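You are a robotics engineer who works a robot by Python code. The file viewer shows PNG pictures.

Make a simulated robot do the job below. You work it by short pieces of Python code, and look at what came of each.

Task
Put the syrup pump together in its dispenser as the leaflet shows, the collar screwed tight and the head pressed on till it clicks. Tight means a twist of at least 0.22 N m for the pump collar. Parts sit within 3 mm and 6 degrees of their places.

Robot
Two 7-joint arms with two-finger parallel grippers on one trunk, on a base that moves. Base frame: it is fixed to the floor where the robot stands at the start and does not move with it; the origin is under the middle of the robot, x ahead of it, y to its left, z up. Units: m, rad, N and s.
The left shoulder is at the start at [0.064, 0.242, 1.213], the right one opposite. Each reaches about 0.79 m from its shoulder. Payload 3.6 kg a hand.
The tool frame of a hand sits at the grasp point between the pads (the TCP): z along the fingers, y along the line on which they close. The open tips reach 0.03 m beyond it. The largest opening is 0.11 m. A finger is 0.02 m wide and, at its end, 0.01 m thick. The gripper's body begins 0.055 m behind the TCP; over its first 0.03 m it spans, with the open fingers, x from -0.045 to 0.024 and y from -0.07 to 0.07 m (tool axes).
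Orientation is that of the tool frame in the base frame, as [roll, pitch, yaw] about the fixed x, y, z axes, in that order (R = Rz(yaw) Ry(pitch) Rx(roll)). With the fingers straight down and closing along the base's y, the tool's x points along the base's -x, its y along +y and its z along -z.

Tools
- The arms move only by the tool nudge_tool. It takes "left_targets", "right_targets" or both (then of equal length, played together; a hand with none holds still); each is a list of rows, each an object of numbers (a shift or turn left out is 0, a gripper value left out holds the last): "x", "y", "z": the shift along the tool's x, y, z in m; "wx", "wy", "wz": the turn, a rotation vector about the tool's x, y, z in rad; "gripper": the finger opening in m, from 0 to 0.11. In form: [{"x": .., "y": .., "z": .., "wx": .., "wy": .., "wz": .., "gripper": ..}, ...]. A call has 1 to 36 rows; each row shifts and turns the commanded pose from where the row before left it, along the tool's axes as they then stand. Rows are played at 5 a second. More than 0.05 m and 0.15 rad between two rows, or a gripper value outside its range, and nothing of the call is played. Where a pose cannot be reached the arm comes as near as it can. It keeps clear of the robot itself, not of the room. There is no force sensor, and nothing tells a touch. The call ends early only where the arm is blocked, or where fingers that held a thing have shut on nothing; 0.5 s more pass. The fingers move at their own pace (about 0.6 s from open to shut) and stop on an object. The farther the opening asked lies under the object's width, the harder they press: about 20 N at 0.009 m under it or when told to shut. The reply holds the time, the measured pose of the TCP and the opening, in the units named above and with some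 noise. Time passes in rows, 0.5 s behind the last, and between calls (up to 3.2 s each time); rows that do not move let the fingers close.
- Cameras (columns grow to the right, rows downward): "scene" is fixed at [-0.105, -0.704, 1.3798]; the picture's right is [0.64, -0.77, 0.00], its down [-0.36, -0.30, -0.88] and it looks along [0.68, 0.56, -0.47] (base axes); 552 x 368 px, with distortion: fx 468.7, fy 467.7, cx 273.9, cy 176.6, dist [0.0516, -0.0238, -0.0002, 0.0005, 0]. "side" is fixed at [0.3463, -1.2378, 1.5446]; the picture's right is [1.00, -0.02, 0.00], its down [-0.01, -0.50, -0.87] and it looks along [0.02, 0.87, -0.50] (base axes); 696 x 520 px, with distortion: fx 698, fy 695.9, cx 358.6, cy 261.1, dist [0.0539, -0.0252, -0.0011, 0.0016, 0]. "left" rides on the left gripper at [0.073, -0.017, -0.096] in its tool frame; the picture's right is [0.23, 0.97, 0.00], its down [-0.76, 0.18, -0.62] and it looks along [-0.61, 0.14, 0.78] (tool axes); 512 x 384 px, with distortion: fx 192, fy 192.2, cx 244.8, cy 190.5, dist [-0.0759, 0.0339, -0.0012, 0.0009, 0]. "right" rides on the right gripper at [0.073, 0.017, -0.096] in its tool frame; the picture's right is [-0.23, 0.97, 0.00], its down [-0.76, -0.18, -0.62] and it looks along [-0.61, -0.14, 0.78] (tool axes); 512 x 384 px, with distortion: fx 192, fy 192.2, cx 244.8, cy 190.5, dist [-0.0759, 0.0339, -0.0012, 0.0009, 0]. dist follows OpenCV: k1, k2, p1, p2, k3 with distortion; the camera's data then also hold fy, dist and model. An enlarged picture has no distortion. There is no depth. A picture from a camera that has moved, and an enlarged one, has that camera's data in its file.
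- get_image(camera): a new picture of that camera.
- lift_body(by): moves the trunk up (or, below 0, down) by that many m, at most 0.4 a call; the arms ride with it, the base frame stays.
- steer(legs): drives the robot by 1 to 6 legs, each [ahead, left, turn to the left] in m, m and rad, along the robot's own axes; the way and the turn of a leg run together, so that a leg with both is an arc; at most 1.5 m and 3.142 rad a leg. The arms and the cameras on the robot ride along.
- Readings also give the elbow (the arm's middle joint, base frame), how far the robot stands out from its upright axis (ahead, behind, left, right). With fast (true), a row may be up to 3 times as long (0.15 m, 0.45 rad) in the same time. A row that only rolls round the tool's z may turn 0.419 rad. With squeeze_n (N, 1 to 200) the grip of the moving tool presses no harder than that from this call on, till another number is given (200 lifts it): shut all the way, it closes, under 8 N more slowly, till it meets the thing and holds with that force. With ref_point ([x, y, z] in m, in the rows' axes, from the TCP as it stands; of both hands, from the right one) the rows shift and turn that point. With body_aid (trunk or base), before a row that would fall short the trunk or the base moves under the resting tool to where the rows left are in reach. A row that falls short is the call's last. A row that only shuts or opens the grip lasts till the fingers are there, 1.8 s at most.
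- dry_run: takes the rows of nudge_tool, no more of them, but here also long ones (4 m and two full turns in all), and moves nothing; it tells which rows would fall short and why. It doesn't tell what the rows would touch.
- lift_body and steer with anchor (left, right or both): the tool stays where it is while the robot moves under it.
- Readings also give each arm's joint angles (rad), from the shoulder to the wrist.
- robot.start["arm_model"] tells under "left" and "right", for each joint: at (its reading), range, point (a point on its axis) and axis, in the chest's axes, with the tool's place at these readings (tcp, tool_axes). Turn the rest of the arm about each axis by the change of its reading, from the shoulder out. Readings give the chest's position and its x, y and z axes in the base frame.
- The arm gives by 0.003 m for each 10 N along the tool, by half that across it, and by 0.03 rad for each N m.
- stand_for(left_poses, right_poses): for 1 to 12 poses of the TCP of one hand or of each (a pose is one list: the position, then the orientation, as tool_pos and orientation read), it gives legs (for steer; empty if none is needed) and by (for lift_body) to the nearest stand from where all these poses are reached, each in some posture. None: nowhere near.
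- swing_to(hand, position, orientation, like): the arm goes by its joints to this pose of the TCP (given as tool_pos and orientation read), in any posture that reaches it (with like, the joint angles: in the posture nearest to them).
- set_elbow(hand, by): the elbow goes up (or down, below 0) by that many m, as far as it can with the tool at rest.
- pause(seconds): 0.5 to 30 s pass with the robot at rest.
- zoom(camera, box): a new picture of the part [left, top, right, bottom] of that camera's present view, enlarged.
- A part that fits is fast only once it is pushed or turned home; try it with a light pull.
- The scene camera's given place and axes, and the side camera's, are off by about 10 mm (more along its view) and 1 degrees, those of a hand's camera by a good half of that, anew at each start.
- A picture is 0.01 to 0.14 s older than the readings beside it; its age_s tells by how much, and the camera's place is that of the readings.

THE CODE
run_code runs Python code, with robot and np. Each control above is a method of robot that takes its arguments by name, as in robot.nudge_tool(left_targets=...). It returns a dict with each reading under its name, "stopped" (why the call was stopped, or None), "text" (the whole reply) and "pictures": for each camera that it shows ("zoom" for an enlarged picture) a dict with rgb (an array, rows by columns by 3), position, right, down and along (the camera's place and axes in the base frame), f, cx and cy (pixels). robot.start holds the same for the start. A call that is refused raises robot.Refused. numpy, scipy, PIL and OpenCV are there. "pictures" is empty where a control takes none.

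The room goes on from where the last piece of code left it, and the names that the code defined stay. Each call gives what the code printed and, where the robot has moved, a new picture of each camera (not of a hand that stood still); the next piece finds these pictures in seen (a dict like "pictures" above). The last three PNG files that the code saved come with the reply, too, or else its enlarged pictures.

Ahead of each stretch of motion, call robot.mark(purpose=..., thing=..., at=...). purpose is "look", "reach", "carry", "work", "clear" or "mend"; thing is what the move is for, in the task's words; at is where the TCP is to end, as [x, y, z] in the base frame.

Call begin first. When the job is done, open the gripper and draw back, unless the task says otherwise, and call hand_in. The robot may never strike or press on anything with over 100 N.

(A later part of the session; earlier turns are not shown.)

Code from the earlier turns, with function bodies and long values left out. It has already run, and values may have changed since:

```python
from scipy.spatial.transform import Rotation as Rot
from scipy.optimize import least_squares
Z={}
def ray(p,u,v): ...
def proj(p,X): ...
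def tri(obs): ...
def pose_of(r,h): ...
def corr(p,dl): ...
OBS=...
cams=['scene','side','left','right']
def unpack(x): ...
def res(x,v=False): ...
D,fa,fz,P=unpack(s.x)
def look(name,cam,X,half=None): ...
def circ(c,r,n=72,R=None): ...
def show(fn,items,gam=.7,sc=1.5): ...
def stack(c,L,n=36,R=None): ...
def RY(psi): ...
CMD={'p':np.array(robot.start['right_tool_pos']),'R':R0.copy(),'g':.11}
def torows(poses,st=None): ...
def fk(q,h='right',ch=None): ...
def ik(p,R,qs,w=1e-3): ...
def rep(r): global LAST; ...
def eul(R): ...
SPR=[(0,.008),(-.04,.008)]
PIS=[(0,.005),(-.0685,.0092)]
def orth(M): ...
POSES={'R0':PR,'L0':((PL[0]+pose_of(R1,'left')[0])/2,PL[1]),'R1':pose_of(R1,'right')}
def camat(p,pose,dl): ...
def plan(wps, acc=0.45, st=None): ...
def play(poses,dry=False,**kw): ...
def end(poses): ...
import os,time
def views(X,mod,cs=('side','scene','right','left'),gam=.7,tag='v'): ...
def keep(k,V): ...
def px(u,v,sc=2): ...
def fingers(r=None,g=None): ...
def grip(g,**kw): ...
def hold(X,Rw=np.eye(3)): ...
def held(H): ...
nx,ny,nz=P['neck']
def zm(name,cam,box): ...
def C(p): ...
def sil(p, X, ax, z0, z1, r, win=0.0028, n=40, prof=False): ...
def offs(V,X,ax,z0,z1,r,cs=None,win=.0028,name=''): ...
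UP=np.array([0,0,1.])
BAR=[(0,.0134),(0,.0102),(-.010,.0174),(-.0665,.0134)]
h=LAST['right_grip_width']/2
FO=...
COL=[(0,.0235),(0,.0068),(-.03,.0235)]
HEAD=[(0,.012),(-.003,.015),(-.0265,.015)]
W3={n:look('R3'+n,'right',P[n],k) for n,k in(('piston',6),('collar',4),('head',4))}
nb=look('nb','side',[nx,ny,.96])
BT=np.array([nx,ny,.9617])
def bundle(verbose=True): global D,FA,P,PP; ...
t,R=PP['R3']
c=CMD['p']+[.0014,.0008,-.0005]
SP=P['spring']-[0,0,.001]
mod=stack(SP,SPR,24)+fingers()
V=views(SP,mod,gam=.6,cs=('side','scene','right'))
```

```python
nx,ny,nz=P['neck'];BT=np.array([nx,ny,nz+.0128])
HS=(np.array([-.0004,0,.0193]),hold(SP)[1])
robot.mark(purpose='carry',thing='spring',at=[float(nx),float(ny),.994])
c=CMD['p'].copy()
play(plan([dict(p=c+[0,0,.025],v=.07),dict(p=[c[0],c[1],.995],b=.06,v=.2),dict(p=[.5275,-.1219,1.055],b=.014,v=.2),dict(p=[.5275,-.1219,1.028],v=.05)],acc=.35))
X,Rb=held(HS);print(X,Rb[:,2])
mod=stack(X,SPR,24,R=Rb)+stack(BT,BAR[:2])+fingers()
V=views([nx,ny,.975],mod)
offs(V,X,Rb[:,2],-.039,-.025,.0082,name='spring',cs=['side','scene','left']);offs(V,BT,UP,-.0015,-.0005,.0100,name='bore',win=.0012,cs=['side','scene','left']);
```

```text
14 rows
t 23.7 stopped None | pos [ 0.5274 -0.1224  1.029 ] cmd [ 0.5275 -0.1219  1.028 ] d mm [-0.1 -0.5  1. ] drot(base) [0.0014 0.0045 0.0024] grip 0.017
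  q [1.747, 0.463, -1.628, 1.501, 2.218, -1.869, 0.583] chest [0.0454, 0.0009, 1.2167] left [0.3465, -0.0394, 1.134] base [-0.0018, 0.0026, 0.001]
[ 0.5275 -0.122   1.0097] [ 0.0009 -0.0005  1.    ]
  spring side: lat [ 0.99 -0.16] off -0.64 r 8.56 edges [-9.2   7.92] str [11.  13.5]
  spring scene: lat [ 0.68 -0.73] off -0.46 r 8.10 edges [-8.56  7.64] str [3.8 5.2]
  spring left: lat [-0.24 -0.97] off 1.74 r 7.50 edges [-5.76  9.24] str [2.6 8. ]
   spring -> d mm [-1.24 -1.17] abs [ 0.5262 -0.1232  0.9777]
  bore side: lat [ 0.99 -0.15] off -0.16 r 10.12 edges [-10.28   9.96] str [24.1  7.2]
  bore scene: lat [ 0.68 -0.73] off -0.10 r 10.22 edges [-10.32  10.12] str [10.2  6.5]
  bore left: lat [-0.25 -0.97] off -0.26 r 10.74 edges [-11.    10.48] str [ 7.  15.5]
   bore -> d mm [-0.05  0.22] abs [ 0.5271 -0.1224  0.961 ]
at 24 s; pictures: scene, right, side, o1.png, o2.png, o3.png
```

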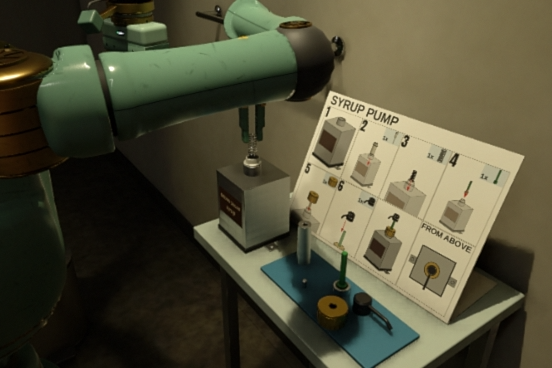

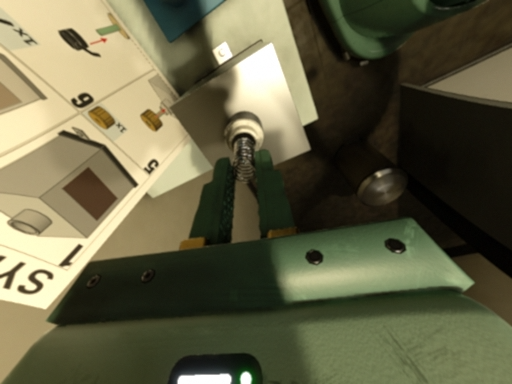

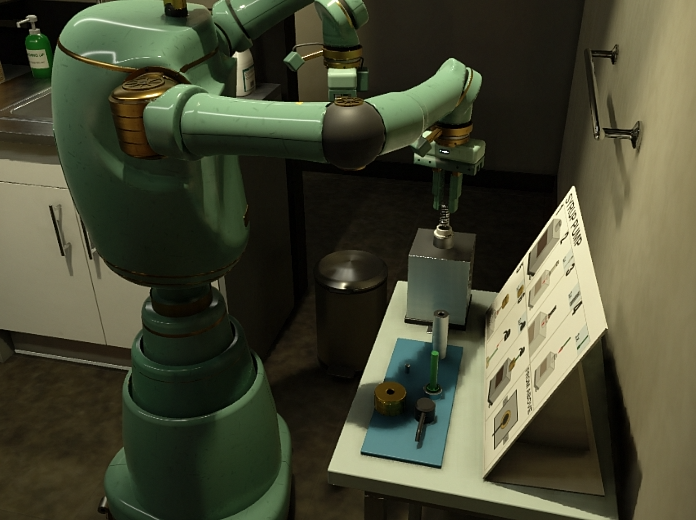

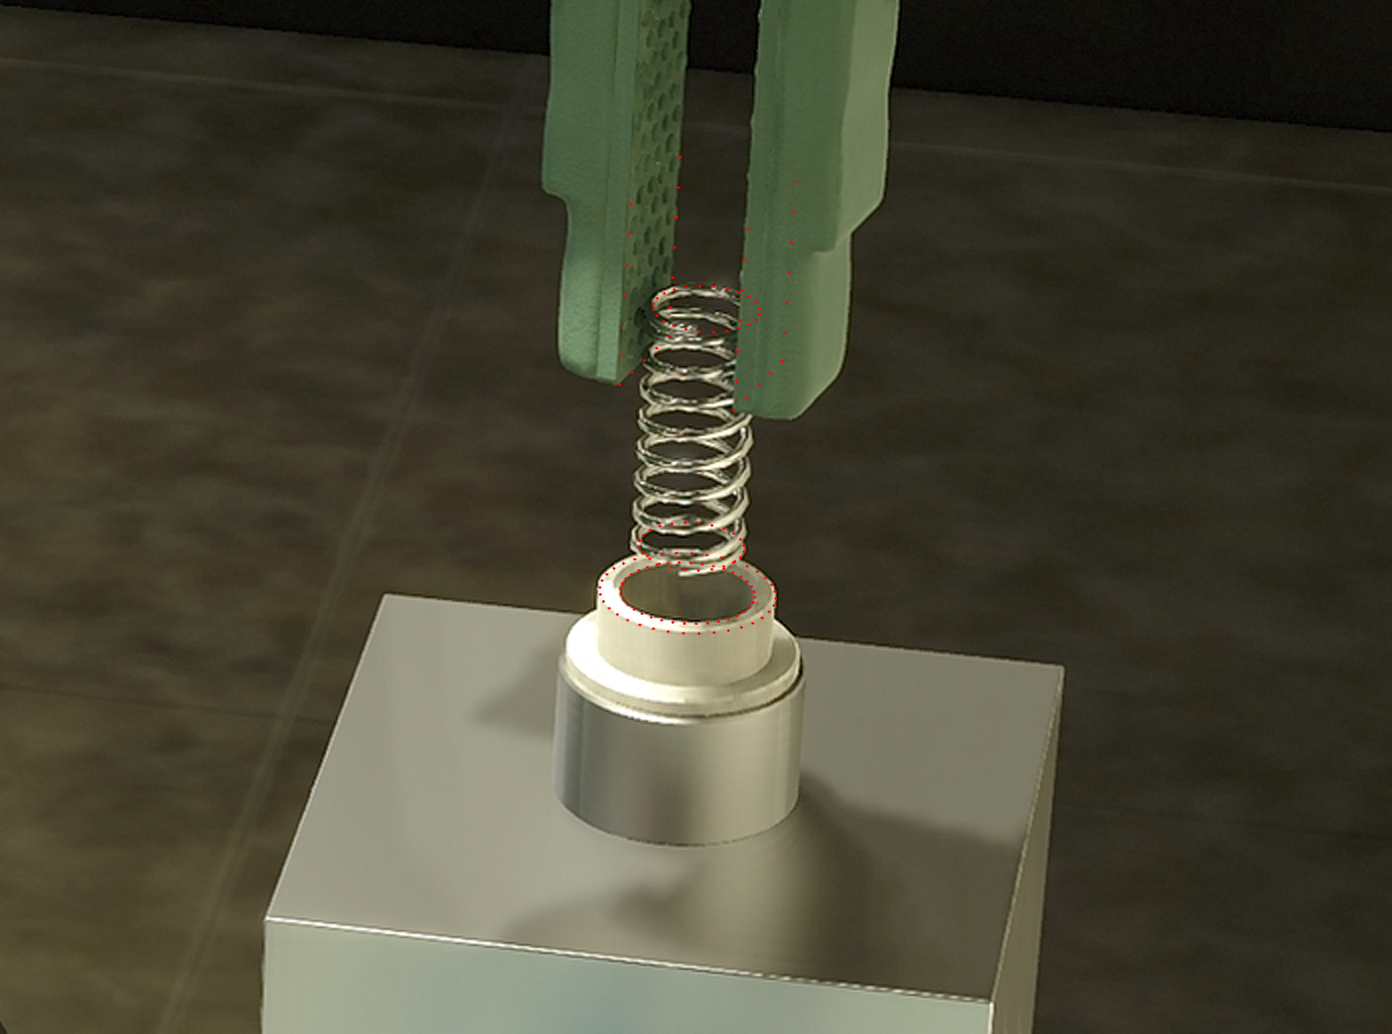

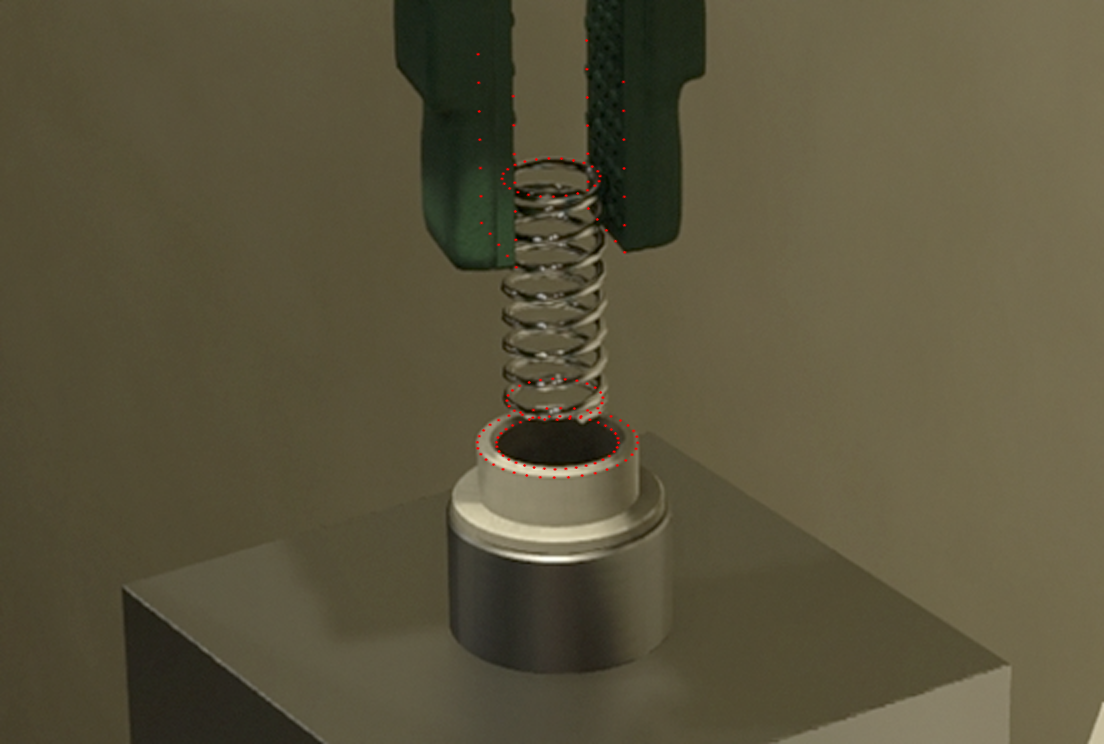

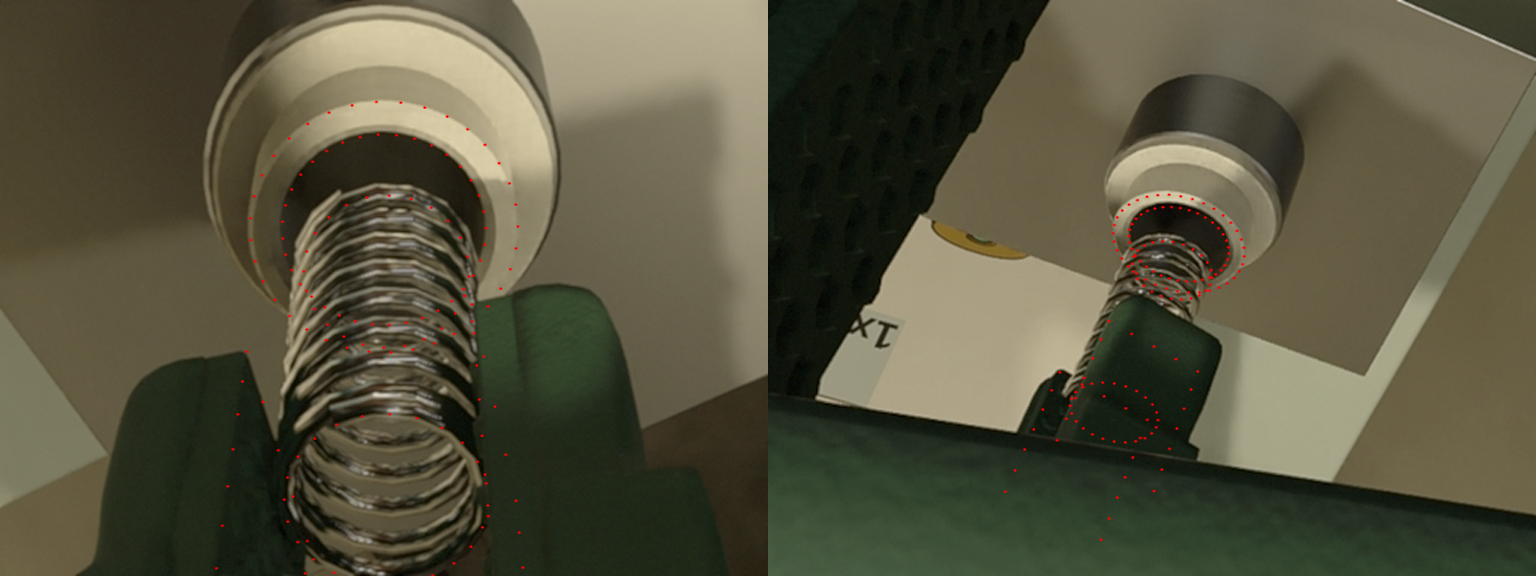

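```python
c=CMD['p']+[0,.0003,0]
play(plan([dict(p=[c[0],c[1],.9942],v=.035)],acc=.2))
X,Rb=held(HS)
V=views([nx,ny,.965],stack(X,SPR[:1],24,R=Rb)+fingers(),cs=('side','right'))
```

```text
6 rows
t 25.3 stopped None | pos [ 0.5275 -0.1226  0.9935] cmd [ 0.5275 -0.1216  0.9942] d mm [ 0.  -1.  -0.7] drot(base) [0.0009 0.0036 0.0024] grip 0.017
  q [1.674, 0.463, -1.634, 1.497, 2.129, -1.81, 0.555] chest [0.0452, 0.0008, 1.2167] left [0.3464, -0.0395, 1.1341] base [-0.0018, 0.0026, 0.001]
at 25 s; pictures: scene, right, side, o1.png, o3.png
```

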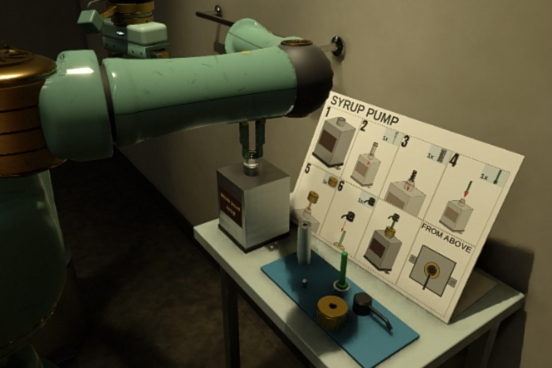

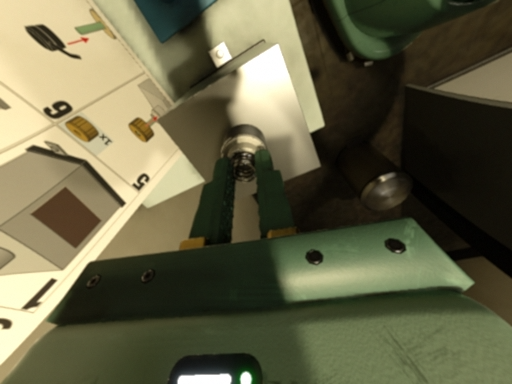

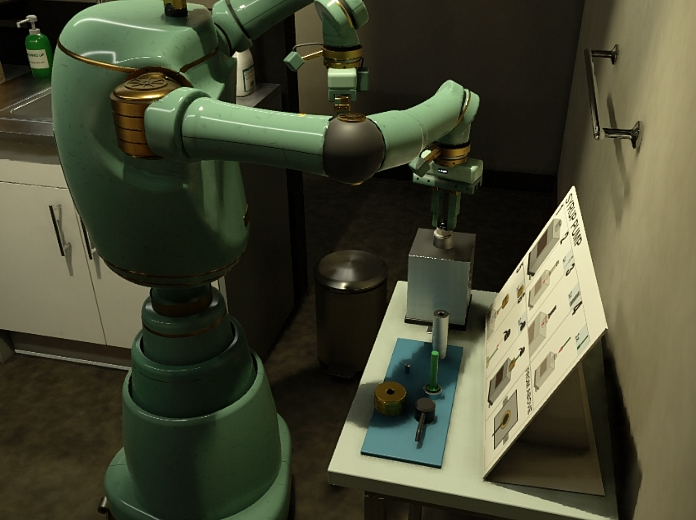

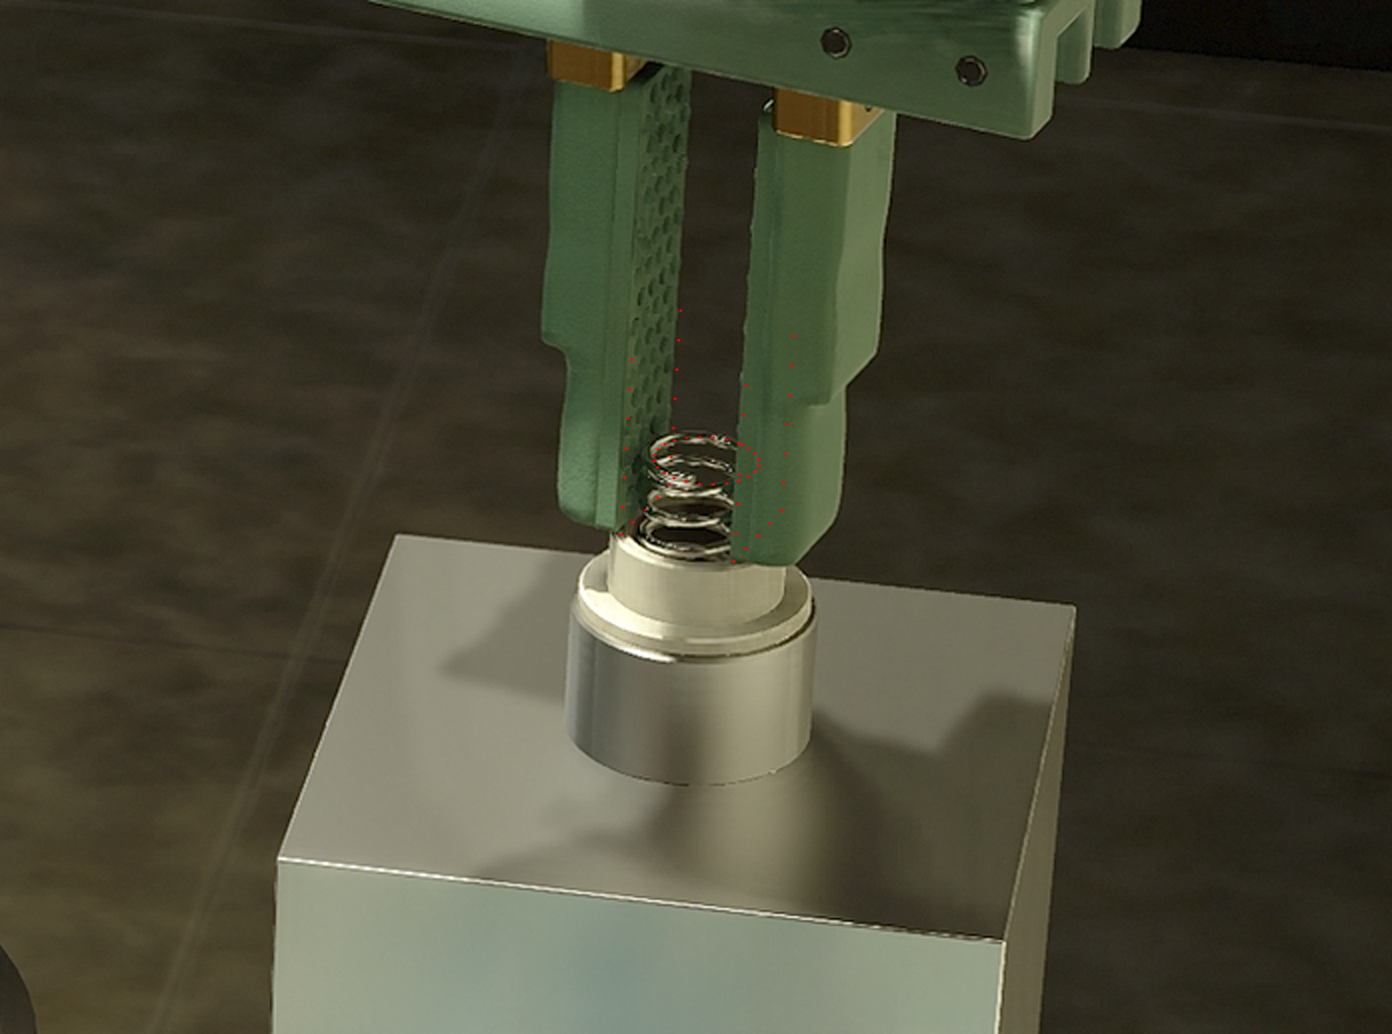

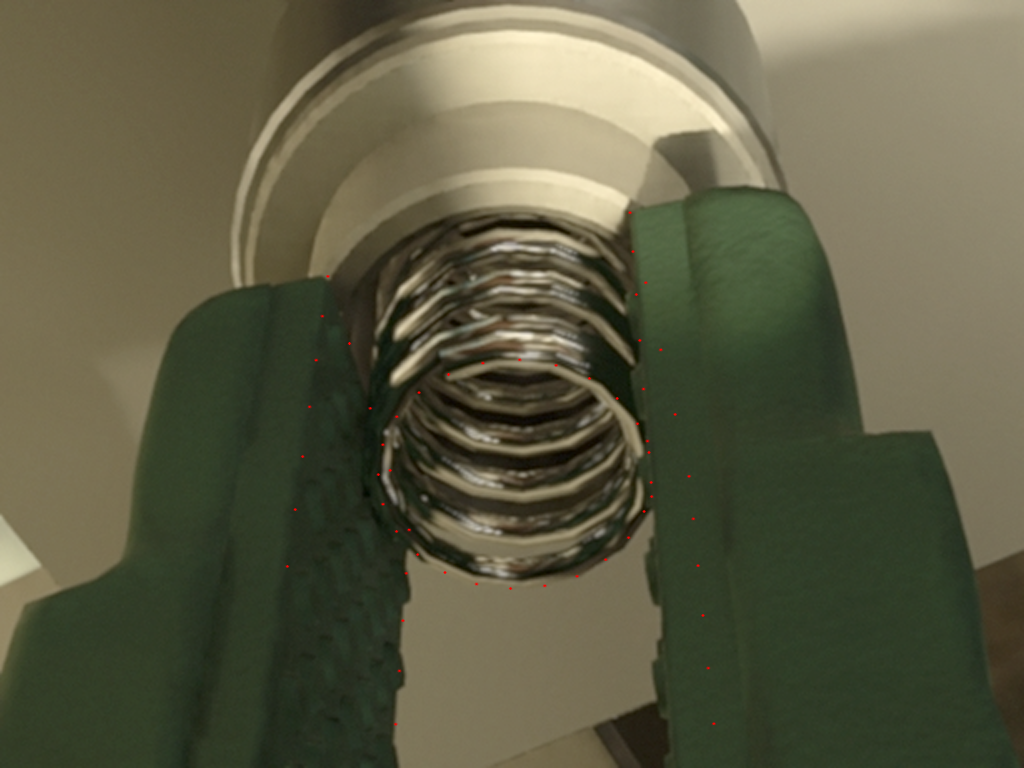

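```python
robot.mark(purpose='clear',thing='spring',at=[float(nx),float(ny),1.01])
grip(.032,squeeze_n=200)
V=views([nx,ny,.962],[],cs=('right','left'),gam=.5)
```

```text
t 25.9 stopped None | pos [ 0.5281 -0.122   0.9949] cmd [ 0.5275 -0.1216  0.9942] d mm [ 0.6 -0.4  0.7] drot(base) [0.0014 0.0045 0.0024] grip 0.0321
  q [1.676, 0.461, -1.634, 1.497, 2.131, -1.812, 0.557] chest [0.0452, 0.0008, 1.2167] left [0.3463, -0.0395, 1.134] base [-0.0018, 0.0026, 0.001]
at 26 s; pictures: scene, right, side, o3.png
```

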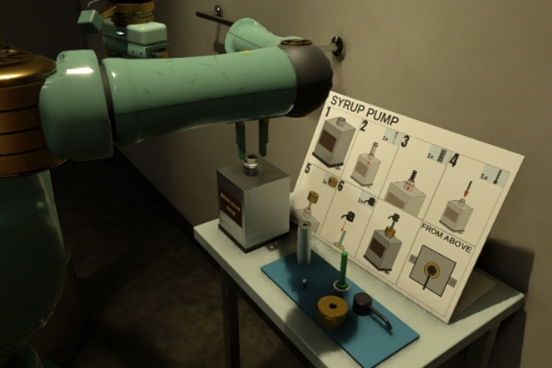

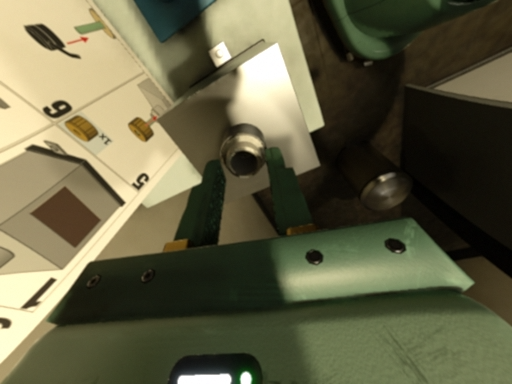

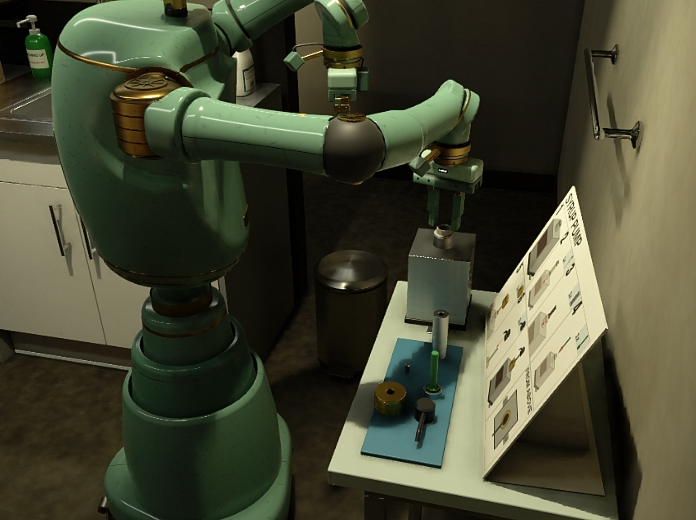

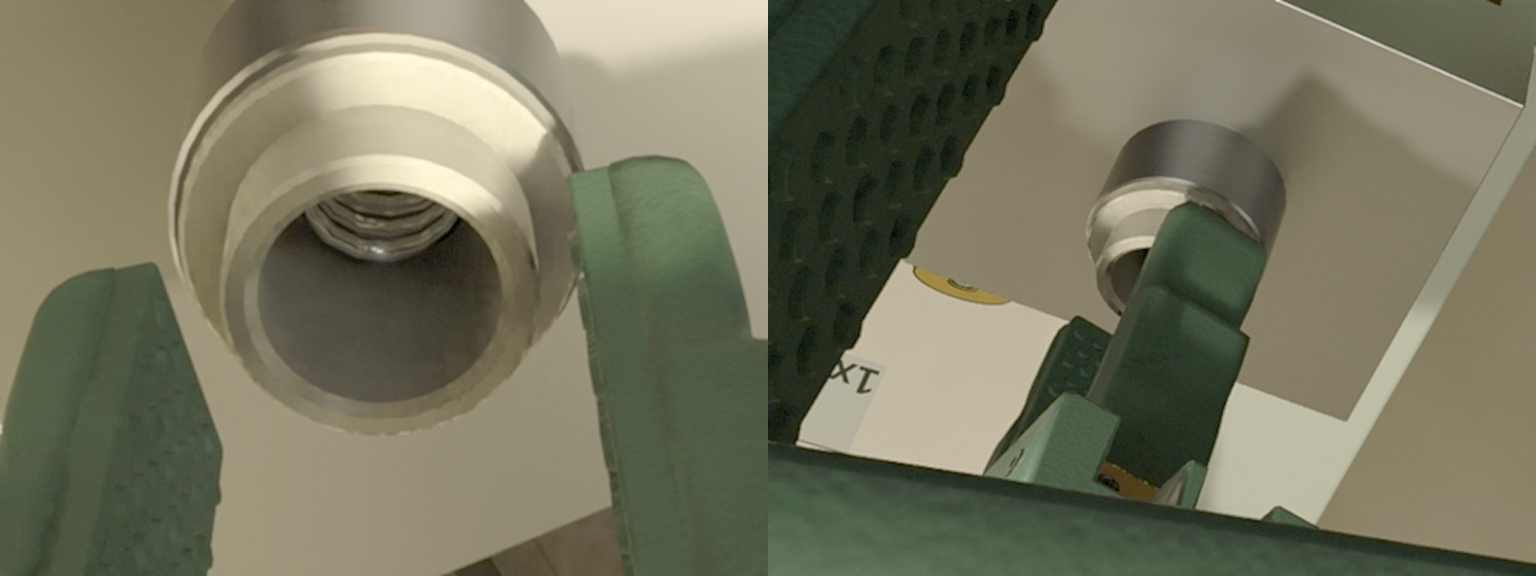

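```python
q=C(V['right']);o,dv=ray(q,*px(380,262,1.5));o2,dv2=ray(q,*px(380,403,1.5))
def far_hit(o,d,c,r):
    a=d[:2]@d[:2];b=2*d[:2]@(o[:2]-c[:2]);cc=(o[:2]-c[:2])@(o[:2]-c[:2])-r*r;t=(-b+np.sqrt(b*b-4*a*cc))/2/a;return o+t*d
print('spring top',far_hit(o,dv,BT,.0085),'bore edge',far_hit(o2,dv2,BT,.0101))
pxx,pyy,pz=P['piston'];c=CMD['p'].copy()
robot.mark(purpose='reach',thing='piston',at=[float(pxx),float(pyy),.878])
tx,ty=pxx+.0005,pyy+.0008
play(plan([dict(p=[c[0],c[1],1.018],b=.012,v=.12),dict(p=[tx,ty,.99],b=.05),dict(p=[tx,ty,.905],v=.18),dict(p=[tx,ty,.8775],v=.05)],acc=.35))
mod=stack(P['piston'],PIS,24)+fingers()
V=views(P['piston']-[0,0,.02],mod,gam=.6)
offs(V,P['piston'],UP,-.02,-.004,.0052,name='stem',cs=['side','scene','right']);
```

```text
spring top [ 0.5334 -0.1169  0.9419] bore edge [ 0.5345 -0.1157  0.9638]
14 rows
t 29.0 stopped None | pos [ 0.4859 -0.3744  0.8785] cmd [ 0.486  -0.3738  0.8775] d mm [-0.1 -0.6  1. ] drot(base) [-0.0012 -0.      0.0014] grip 0.0321
  q [1.393, 1.042, -1.609, 1.578, 1.854, -1.517, -0.044] chest [0.0462, -0.0001, 1.214] left [0.3464, -0.0397, 1.134] base [-0.0018, 0.0026, 0.001]
  stem side: lat [ 0.99 -0.15] off -0.28 r 5.28 edges [-5.56  5.  ] str [12.3  8.3]
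  stem scene: lat [ 0.49 -0.87] off -0.24 r 5.32 edges [-5.56  5.08] str [15.6 12.9]
  stem right: lat [ 0.73 -0.69] off -0.58 r 5.26 edges [-5.84  4.68] str [13.6  6.1]
   stem -> d mm [-0.31  0.25] abs [ 0.4852 -0.3744  0.8609]
at 29 s; pictures: scene, right, side, o1.png, o2.png, o3.png
```

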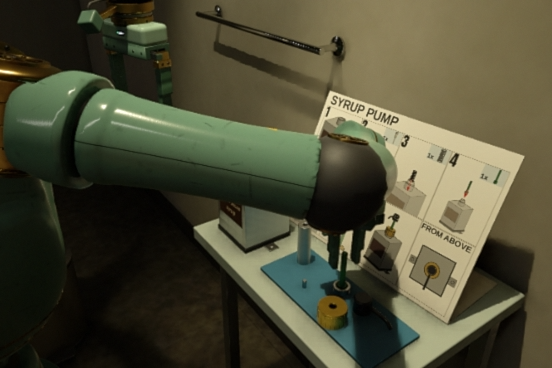

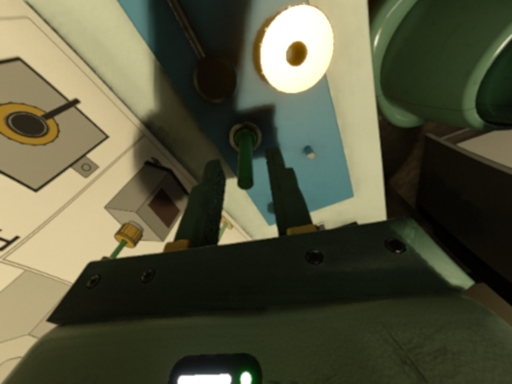

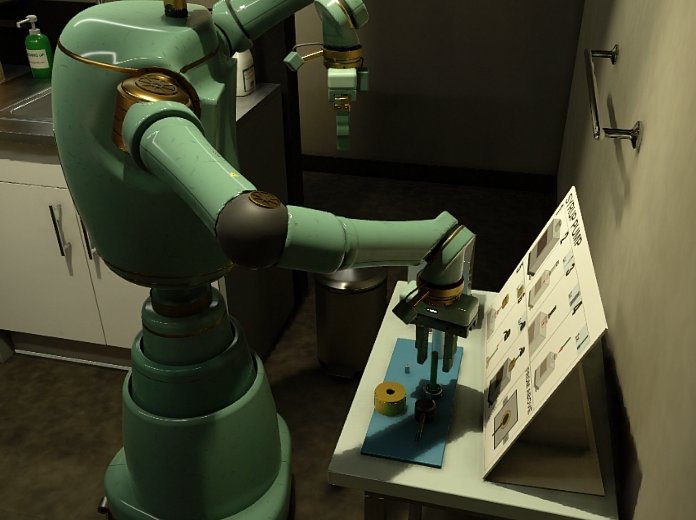

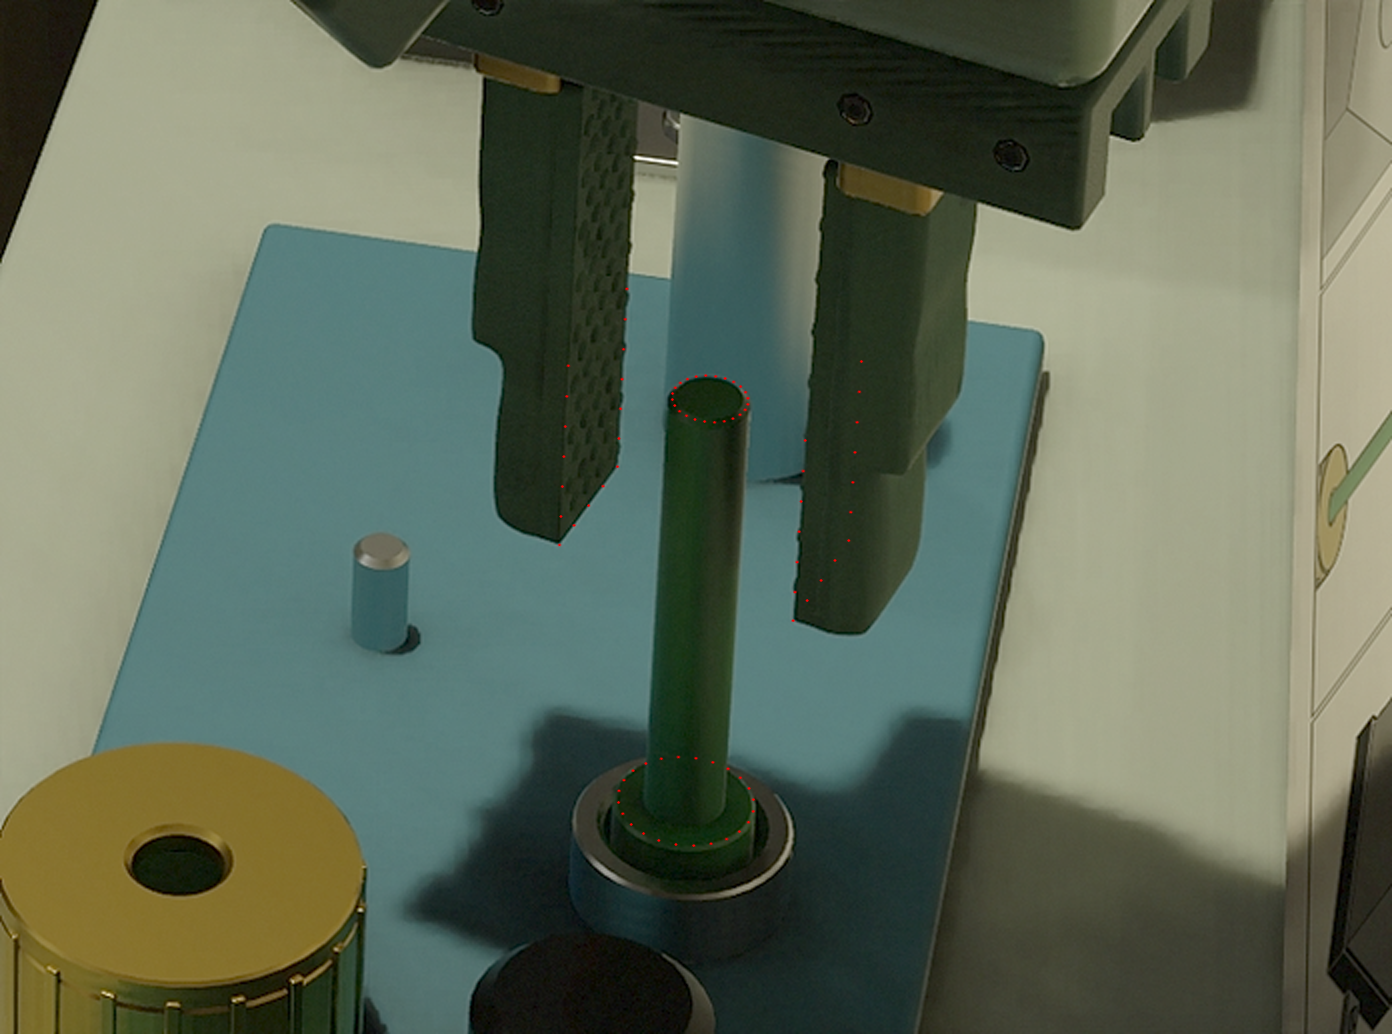

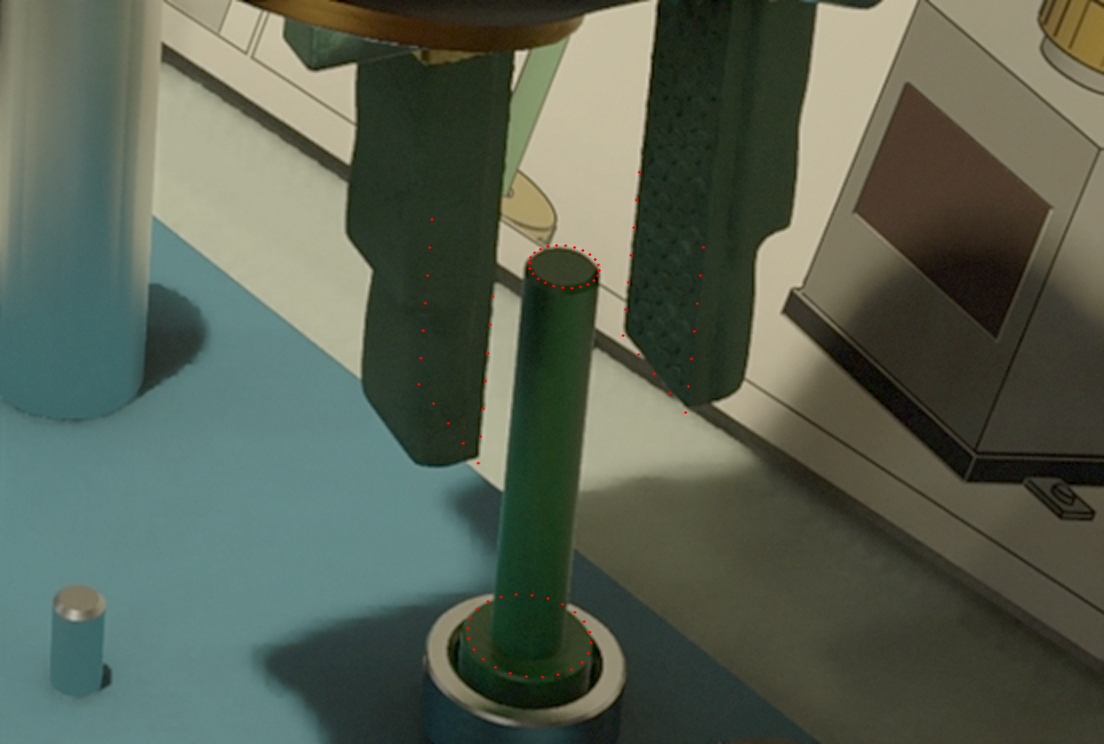

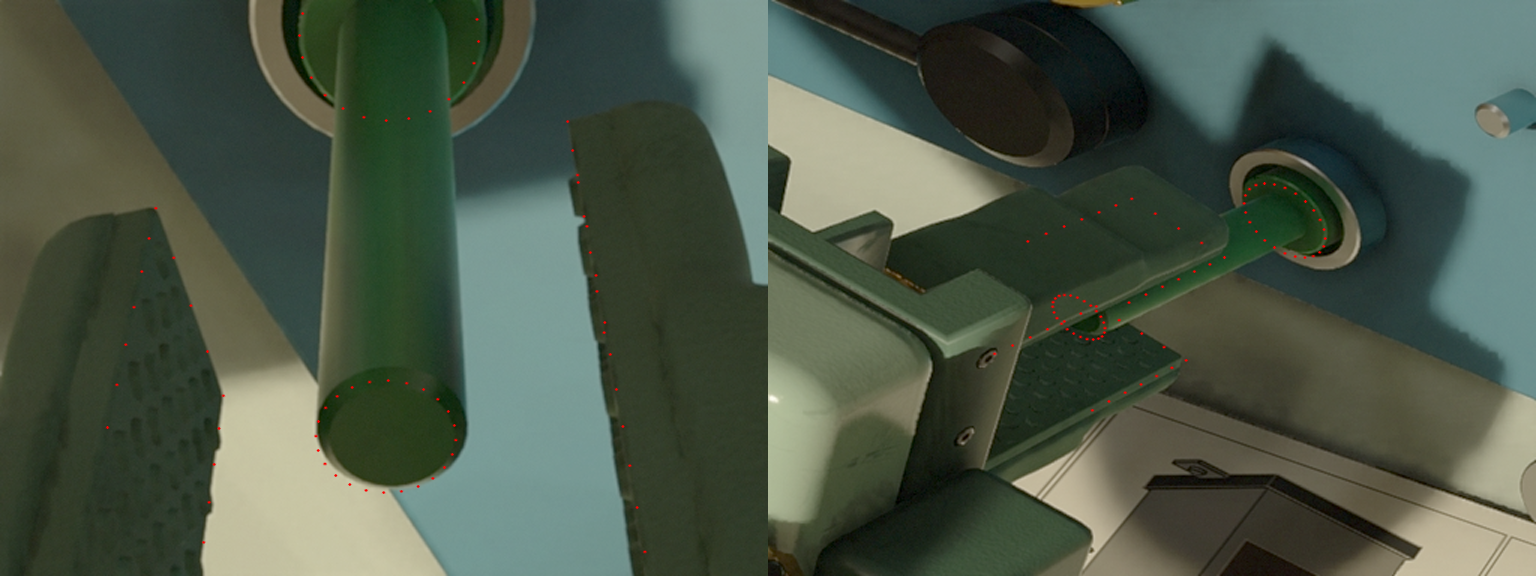

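```python
c=CMD['p']+[-.0006,.0003,0]
play([(c,CMD['R'],.022),(c,CMD['R'],0.)])
HP=(np.array([.0003,0,.0062]),hold(P['piston'])[1])
X,Rb=held(HP);PIS=[(0,.0045),(-.0685,.0094),(-.0845,.0094)]
V=views(P['piston']-[0,0,.03],stack(X,PIS,24,R=Rb)+fingers(),gam=.6,cs=('side','right'))
```

```text
2 rows
t 30.0 stopped None | pos [ 0.4843 -0.3742  0.8777] cmd [ 0.4854 -0.3735  0.8775] d mm [-1.1 -0.7  0.2] drot(base) [-0.0006  0.001   0.0014] grip 0.0098
  q [1.393, 1.044, -1.609, 1.583, 1.854, -1.518, -0.04] chest [0.0461, -0.0, 1.214] left [0.3463, -0.0396, 1.1341] base [-0.0018, 0.0026, 0.001]
at 30 s; pictures: scene, right, side, o1.png, o3.png
```

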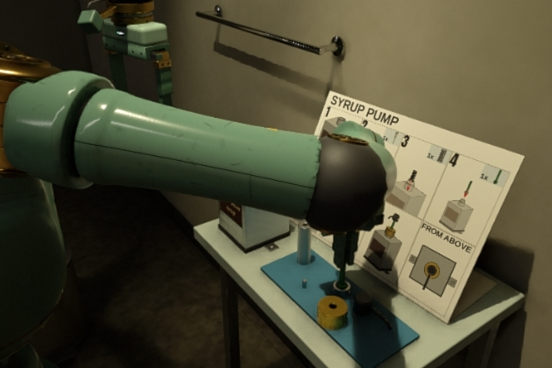

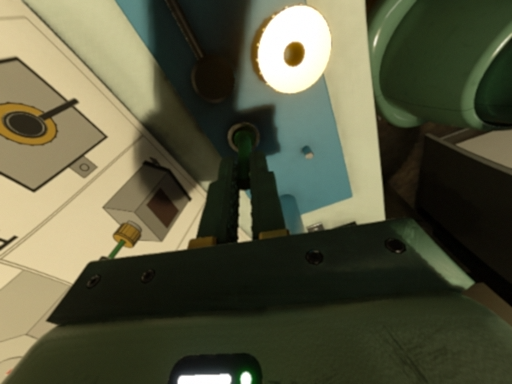

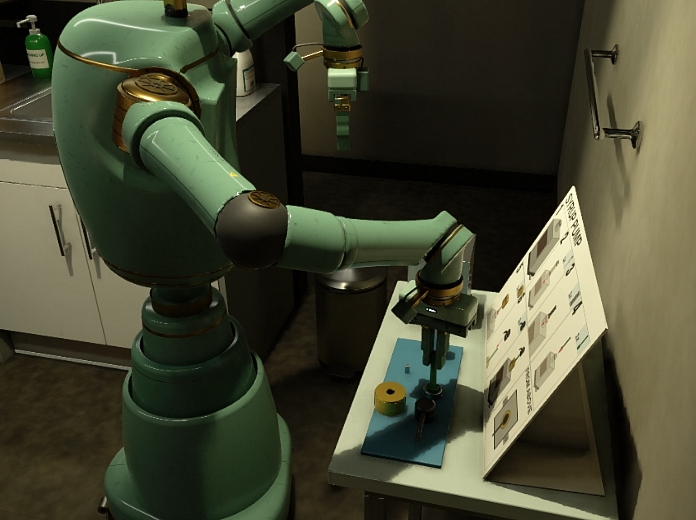

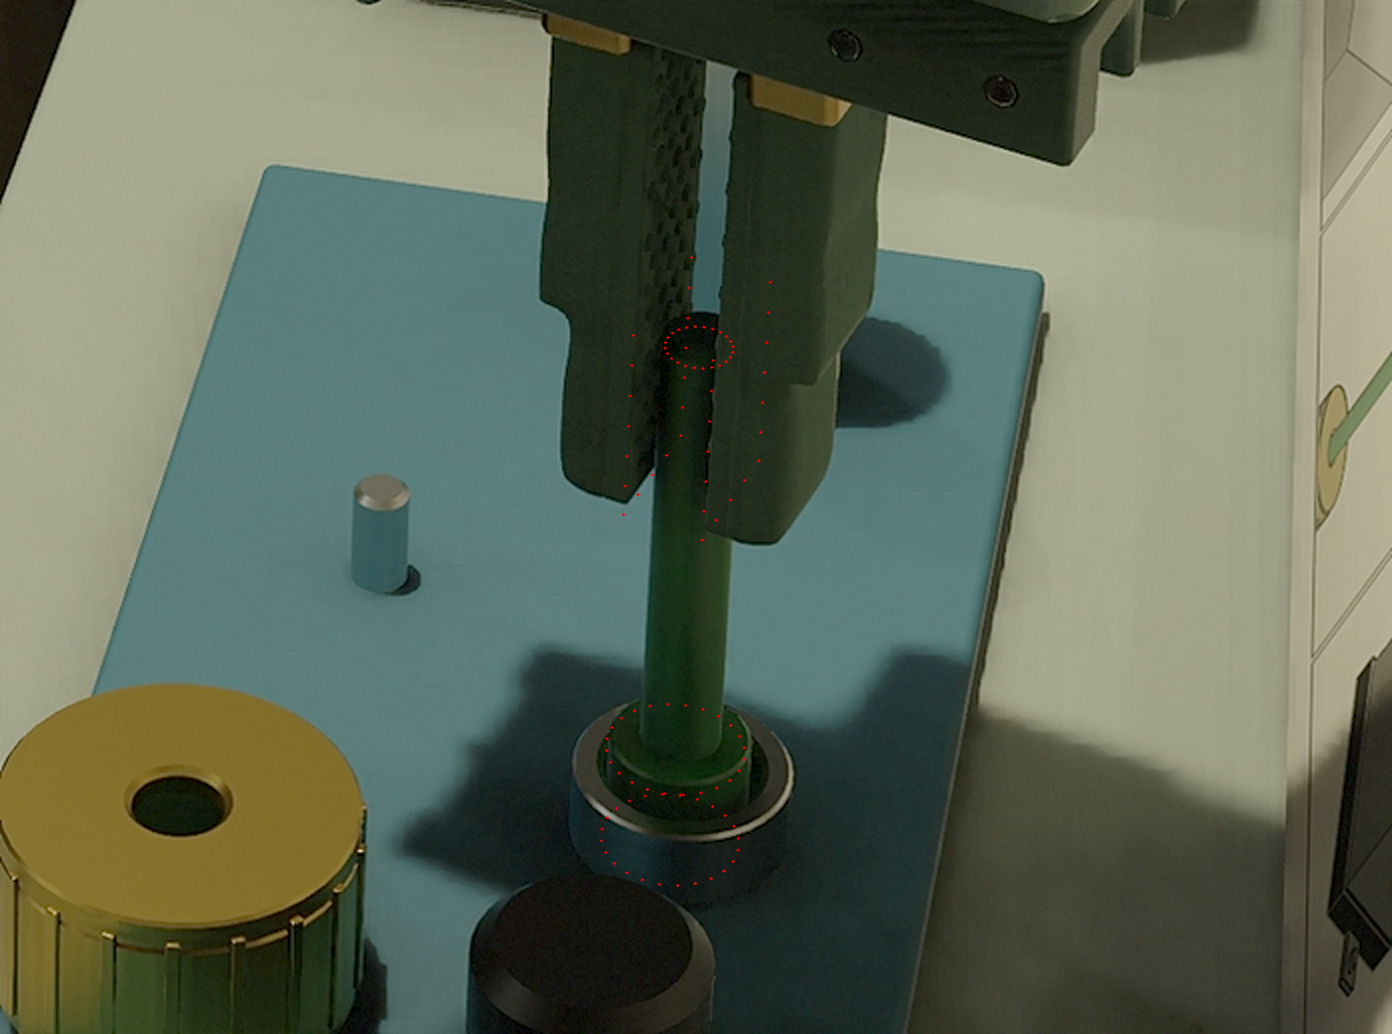

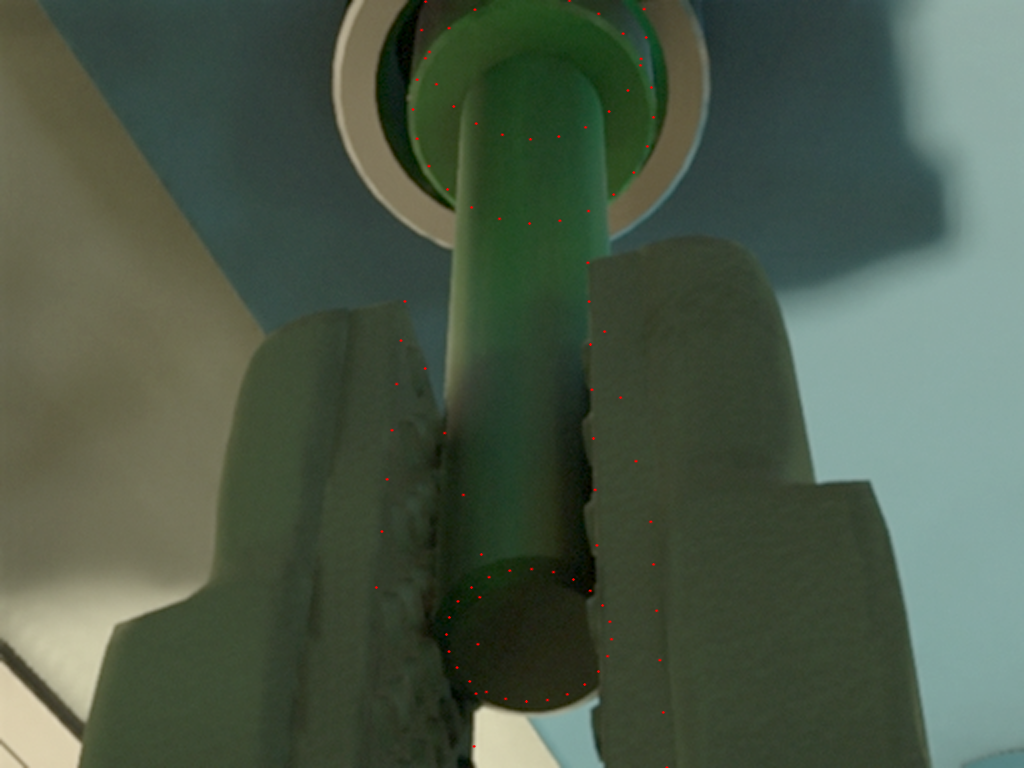

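```python
robot.mark(purpose='carry',thing='piston',at=[float(nx),float(ny),1.031])
c=CMD['p'].copy()
play(plan([dict(p=c+[0,0,.02],v=.06),dict(p=[c[0],c[1],1.025],b=.06,v=.2),dict(p=[.5276,-.1215,1.087],b=.014,v=.2),dict(p=[.5276,-.1215,1.058],v=.04)],acc=.35))
X,Rb=held(HP);print(X,Rb[:,2])
mod=stack(X,PIS,24,R=Rb)+stack(BT,BAR[:2])+fingers()
V=views([nx,ny,.982],mod)
offs(V,X,Rb[:,2],-.081,-.071,.0095,name='piston',cs=['side','scene','left']);offs(V,X,Rb[:,2],-.048,-.035,.0053,name='stem',cs=['side','scene','left']);offs(V,BT,UP,-.008,-.002,.0135,name='lip',win=.0012,cs=['side','scene','left']);
```

```text
16 rows
t 33.6 stopped None | pos [ 0.5289 -0.1216  1.0573] cmd [ 0.5276 -0.1215  1.058 ] d mm [ 1.3 -0.1 -0.7] drot(base) [-0.0006  0.001   0.0014] grip 0.0098
  q [1.82, 0.457, -1.642, 1.492, 2.297, -1.902, 0.592] chest [0.0461, -0.0005, 1.2138] left [0.3465, -0.0395, 1.134] base [-0.0018, 0.0026, 0.001]
[ 0.5287 -0.1219  1.0511] [ 0. -0.  1.]
  piston side: lat [ 0.99 -0.16] off -0.40 r 9.74 edges [-10.14   9.34] str [21.9 18.4]
  piston scene: lat [ 0.68 -0.73] off -0.10 r 9.40 edges [-9.5  9.3] str [4.5 4.4]
  piston left: lat [-0.24 -0.97] off 0.82 r 9.64 edges [-8.82 10.46] str [8.1 5.4]
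   piston -> d mm [-0.61 -0.61] abs [ 0.5281 -0.1225  0.9751]
  stem side: lat [ 0.99 -0.16] off -0.34 r 5.60 edges [-5.94  5.26] str [12.3 17.6]
  stem scene: lat [ 0.68 -0.73] off 0.06 r 5.24 edges [-5.18  5.3 ] str [10.9  5.8]
  stem left: lat [-0.24 -0.97] off 1.42 r 6.04 edges [-4.62  7.46] str [12.3  9.3]
   stem -> d mm [-0.74 -1.11] abs [ 0.528  -0.123   1.0096]
  lip side: lat [ 0.99 -0.15] off -0.20 r 13.62 edges [-13.82  13.42] str [7.  7.1]
  lip scene: lat [ 0.68 -0.73] off -0.04 r 13.62 edges [-13.66  13.58] str [1.3 7. ]
  lip left: lat [-0.25 -0.97] off 0.24 r 13.06 edges [-12.82  13.3 ] str [0.8 2.7]
   lip -> d mm [-0.24 -0.18] abs [ 0.527  -0.1228  0.957 ]
at 34 s; pictures: scene, right, side, o1.png, o2.png, o3.png
```

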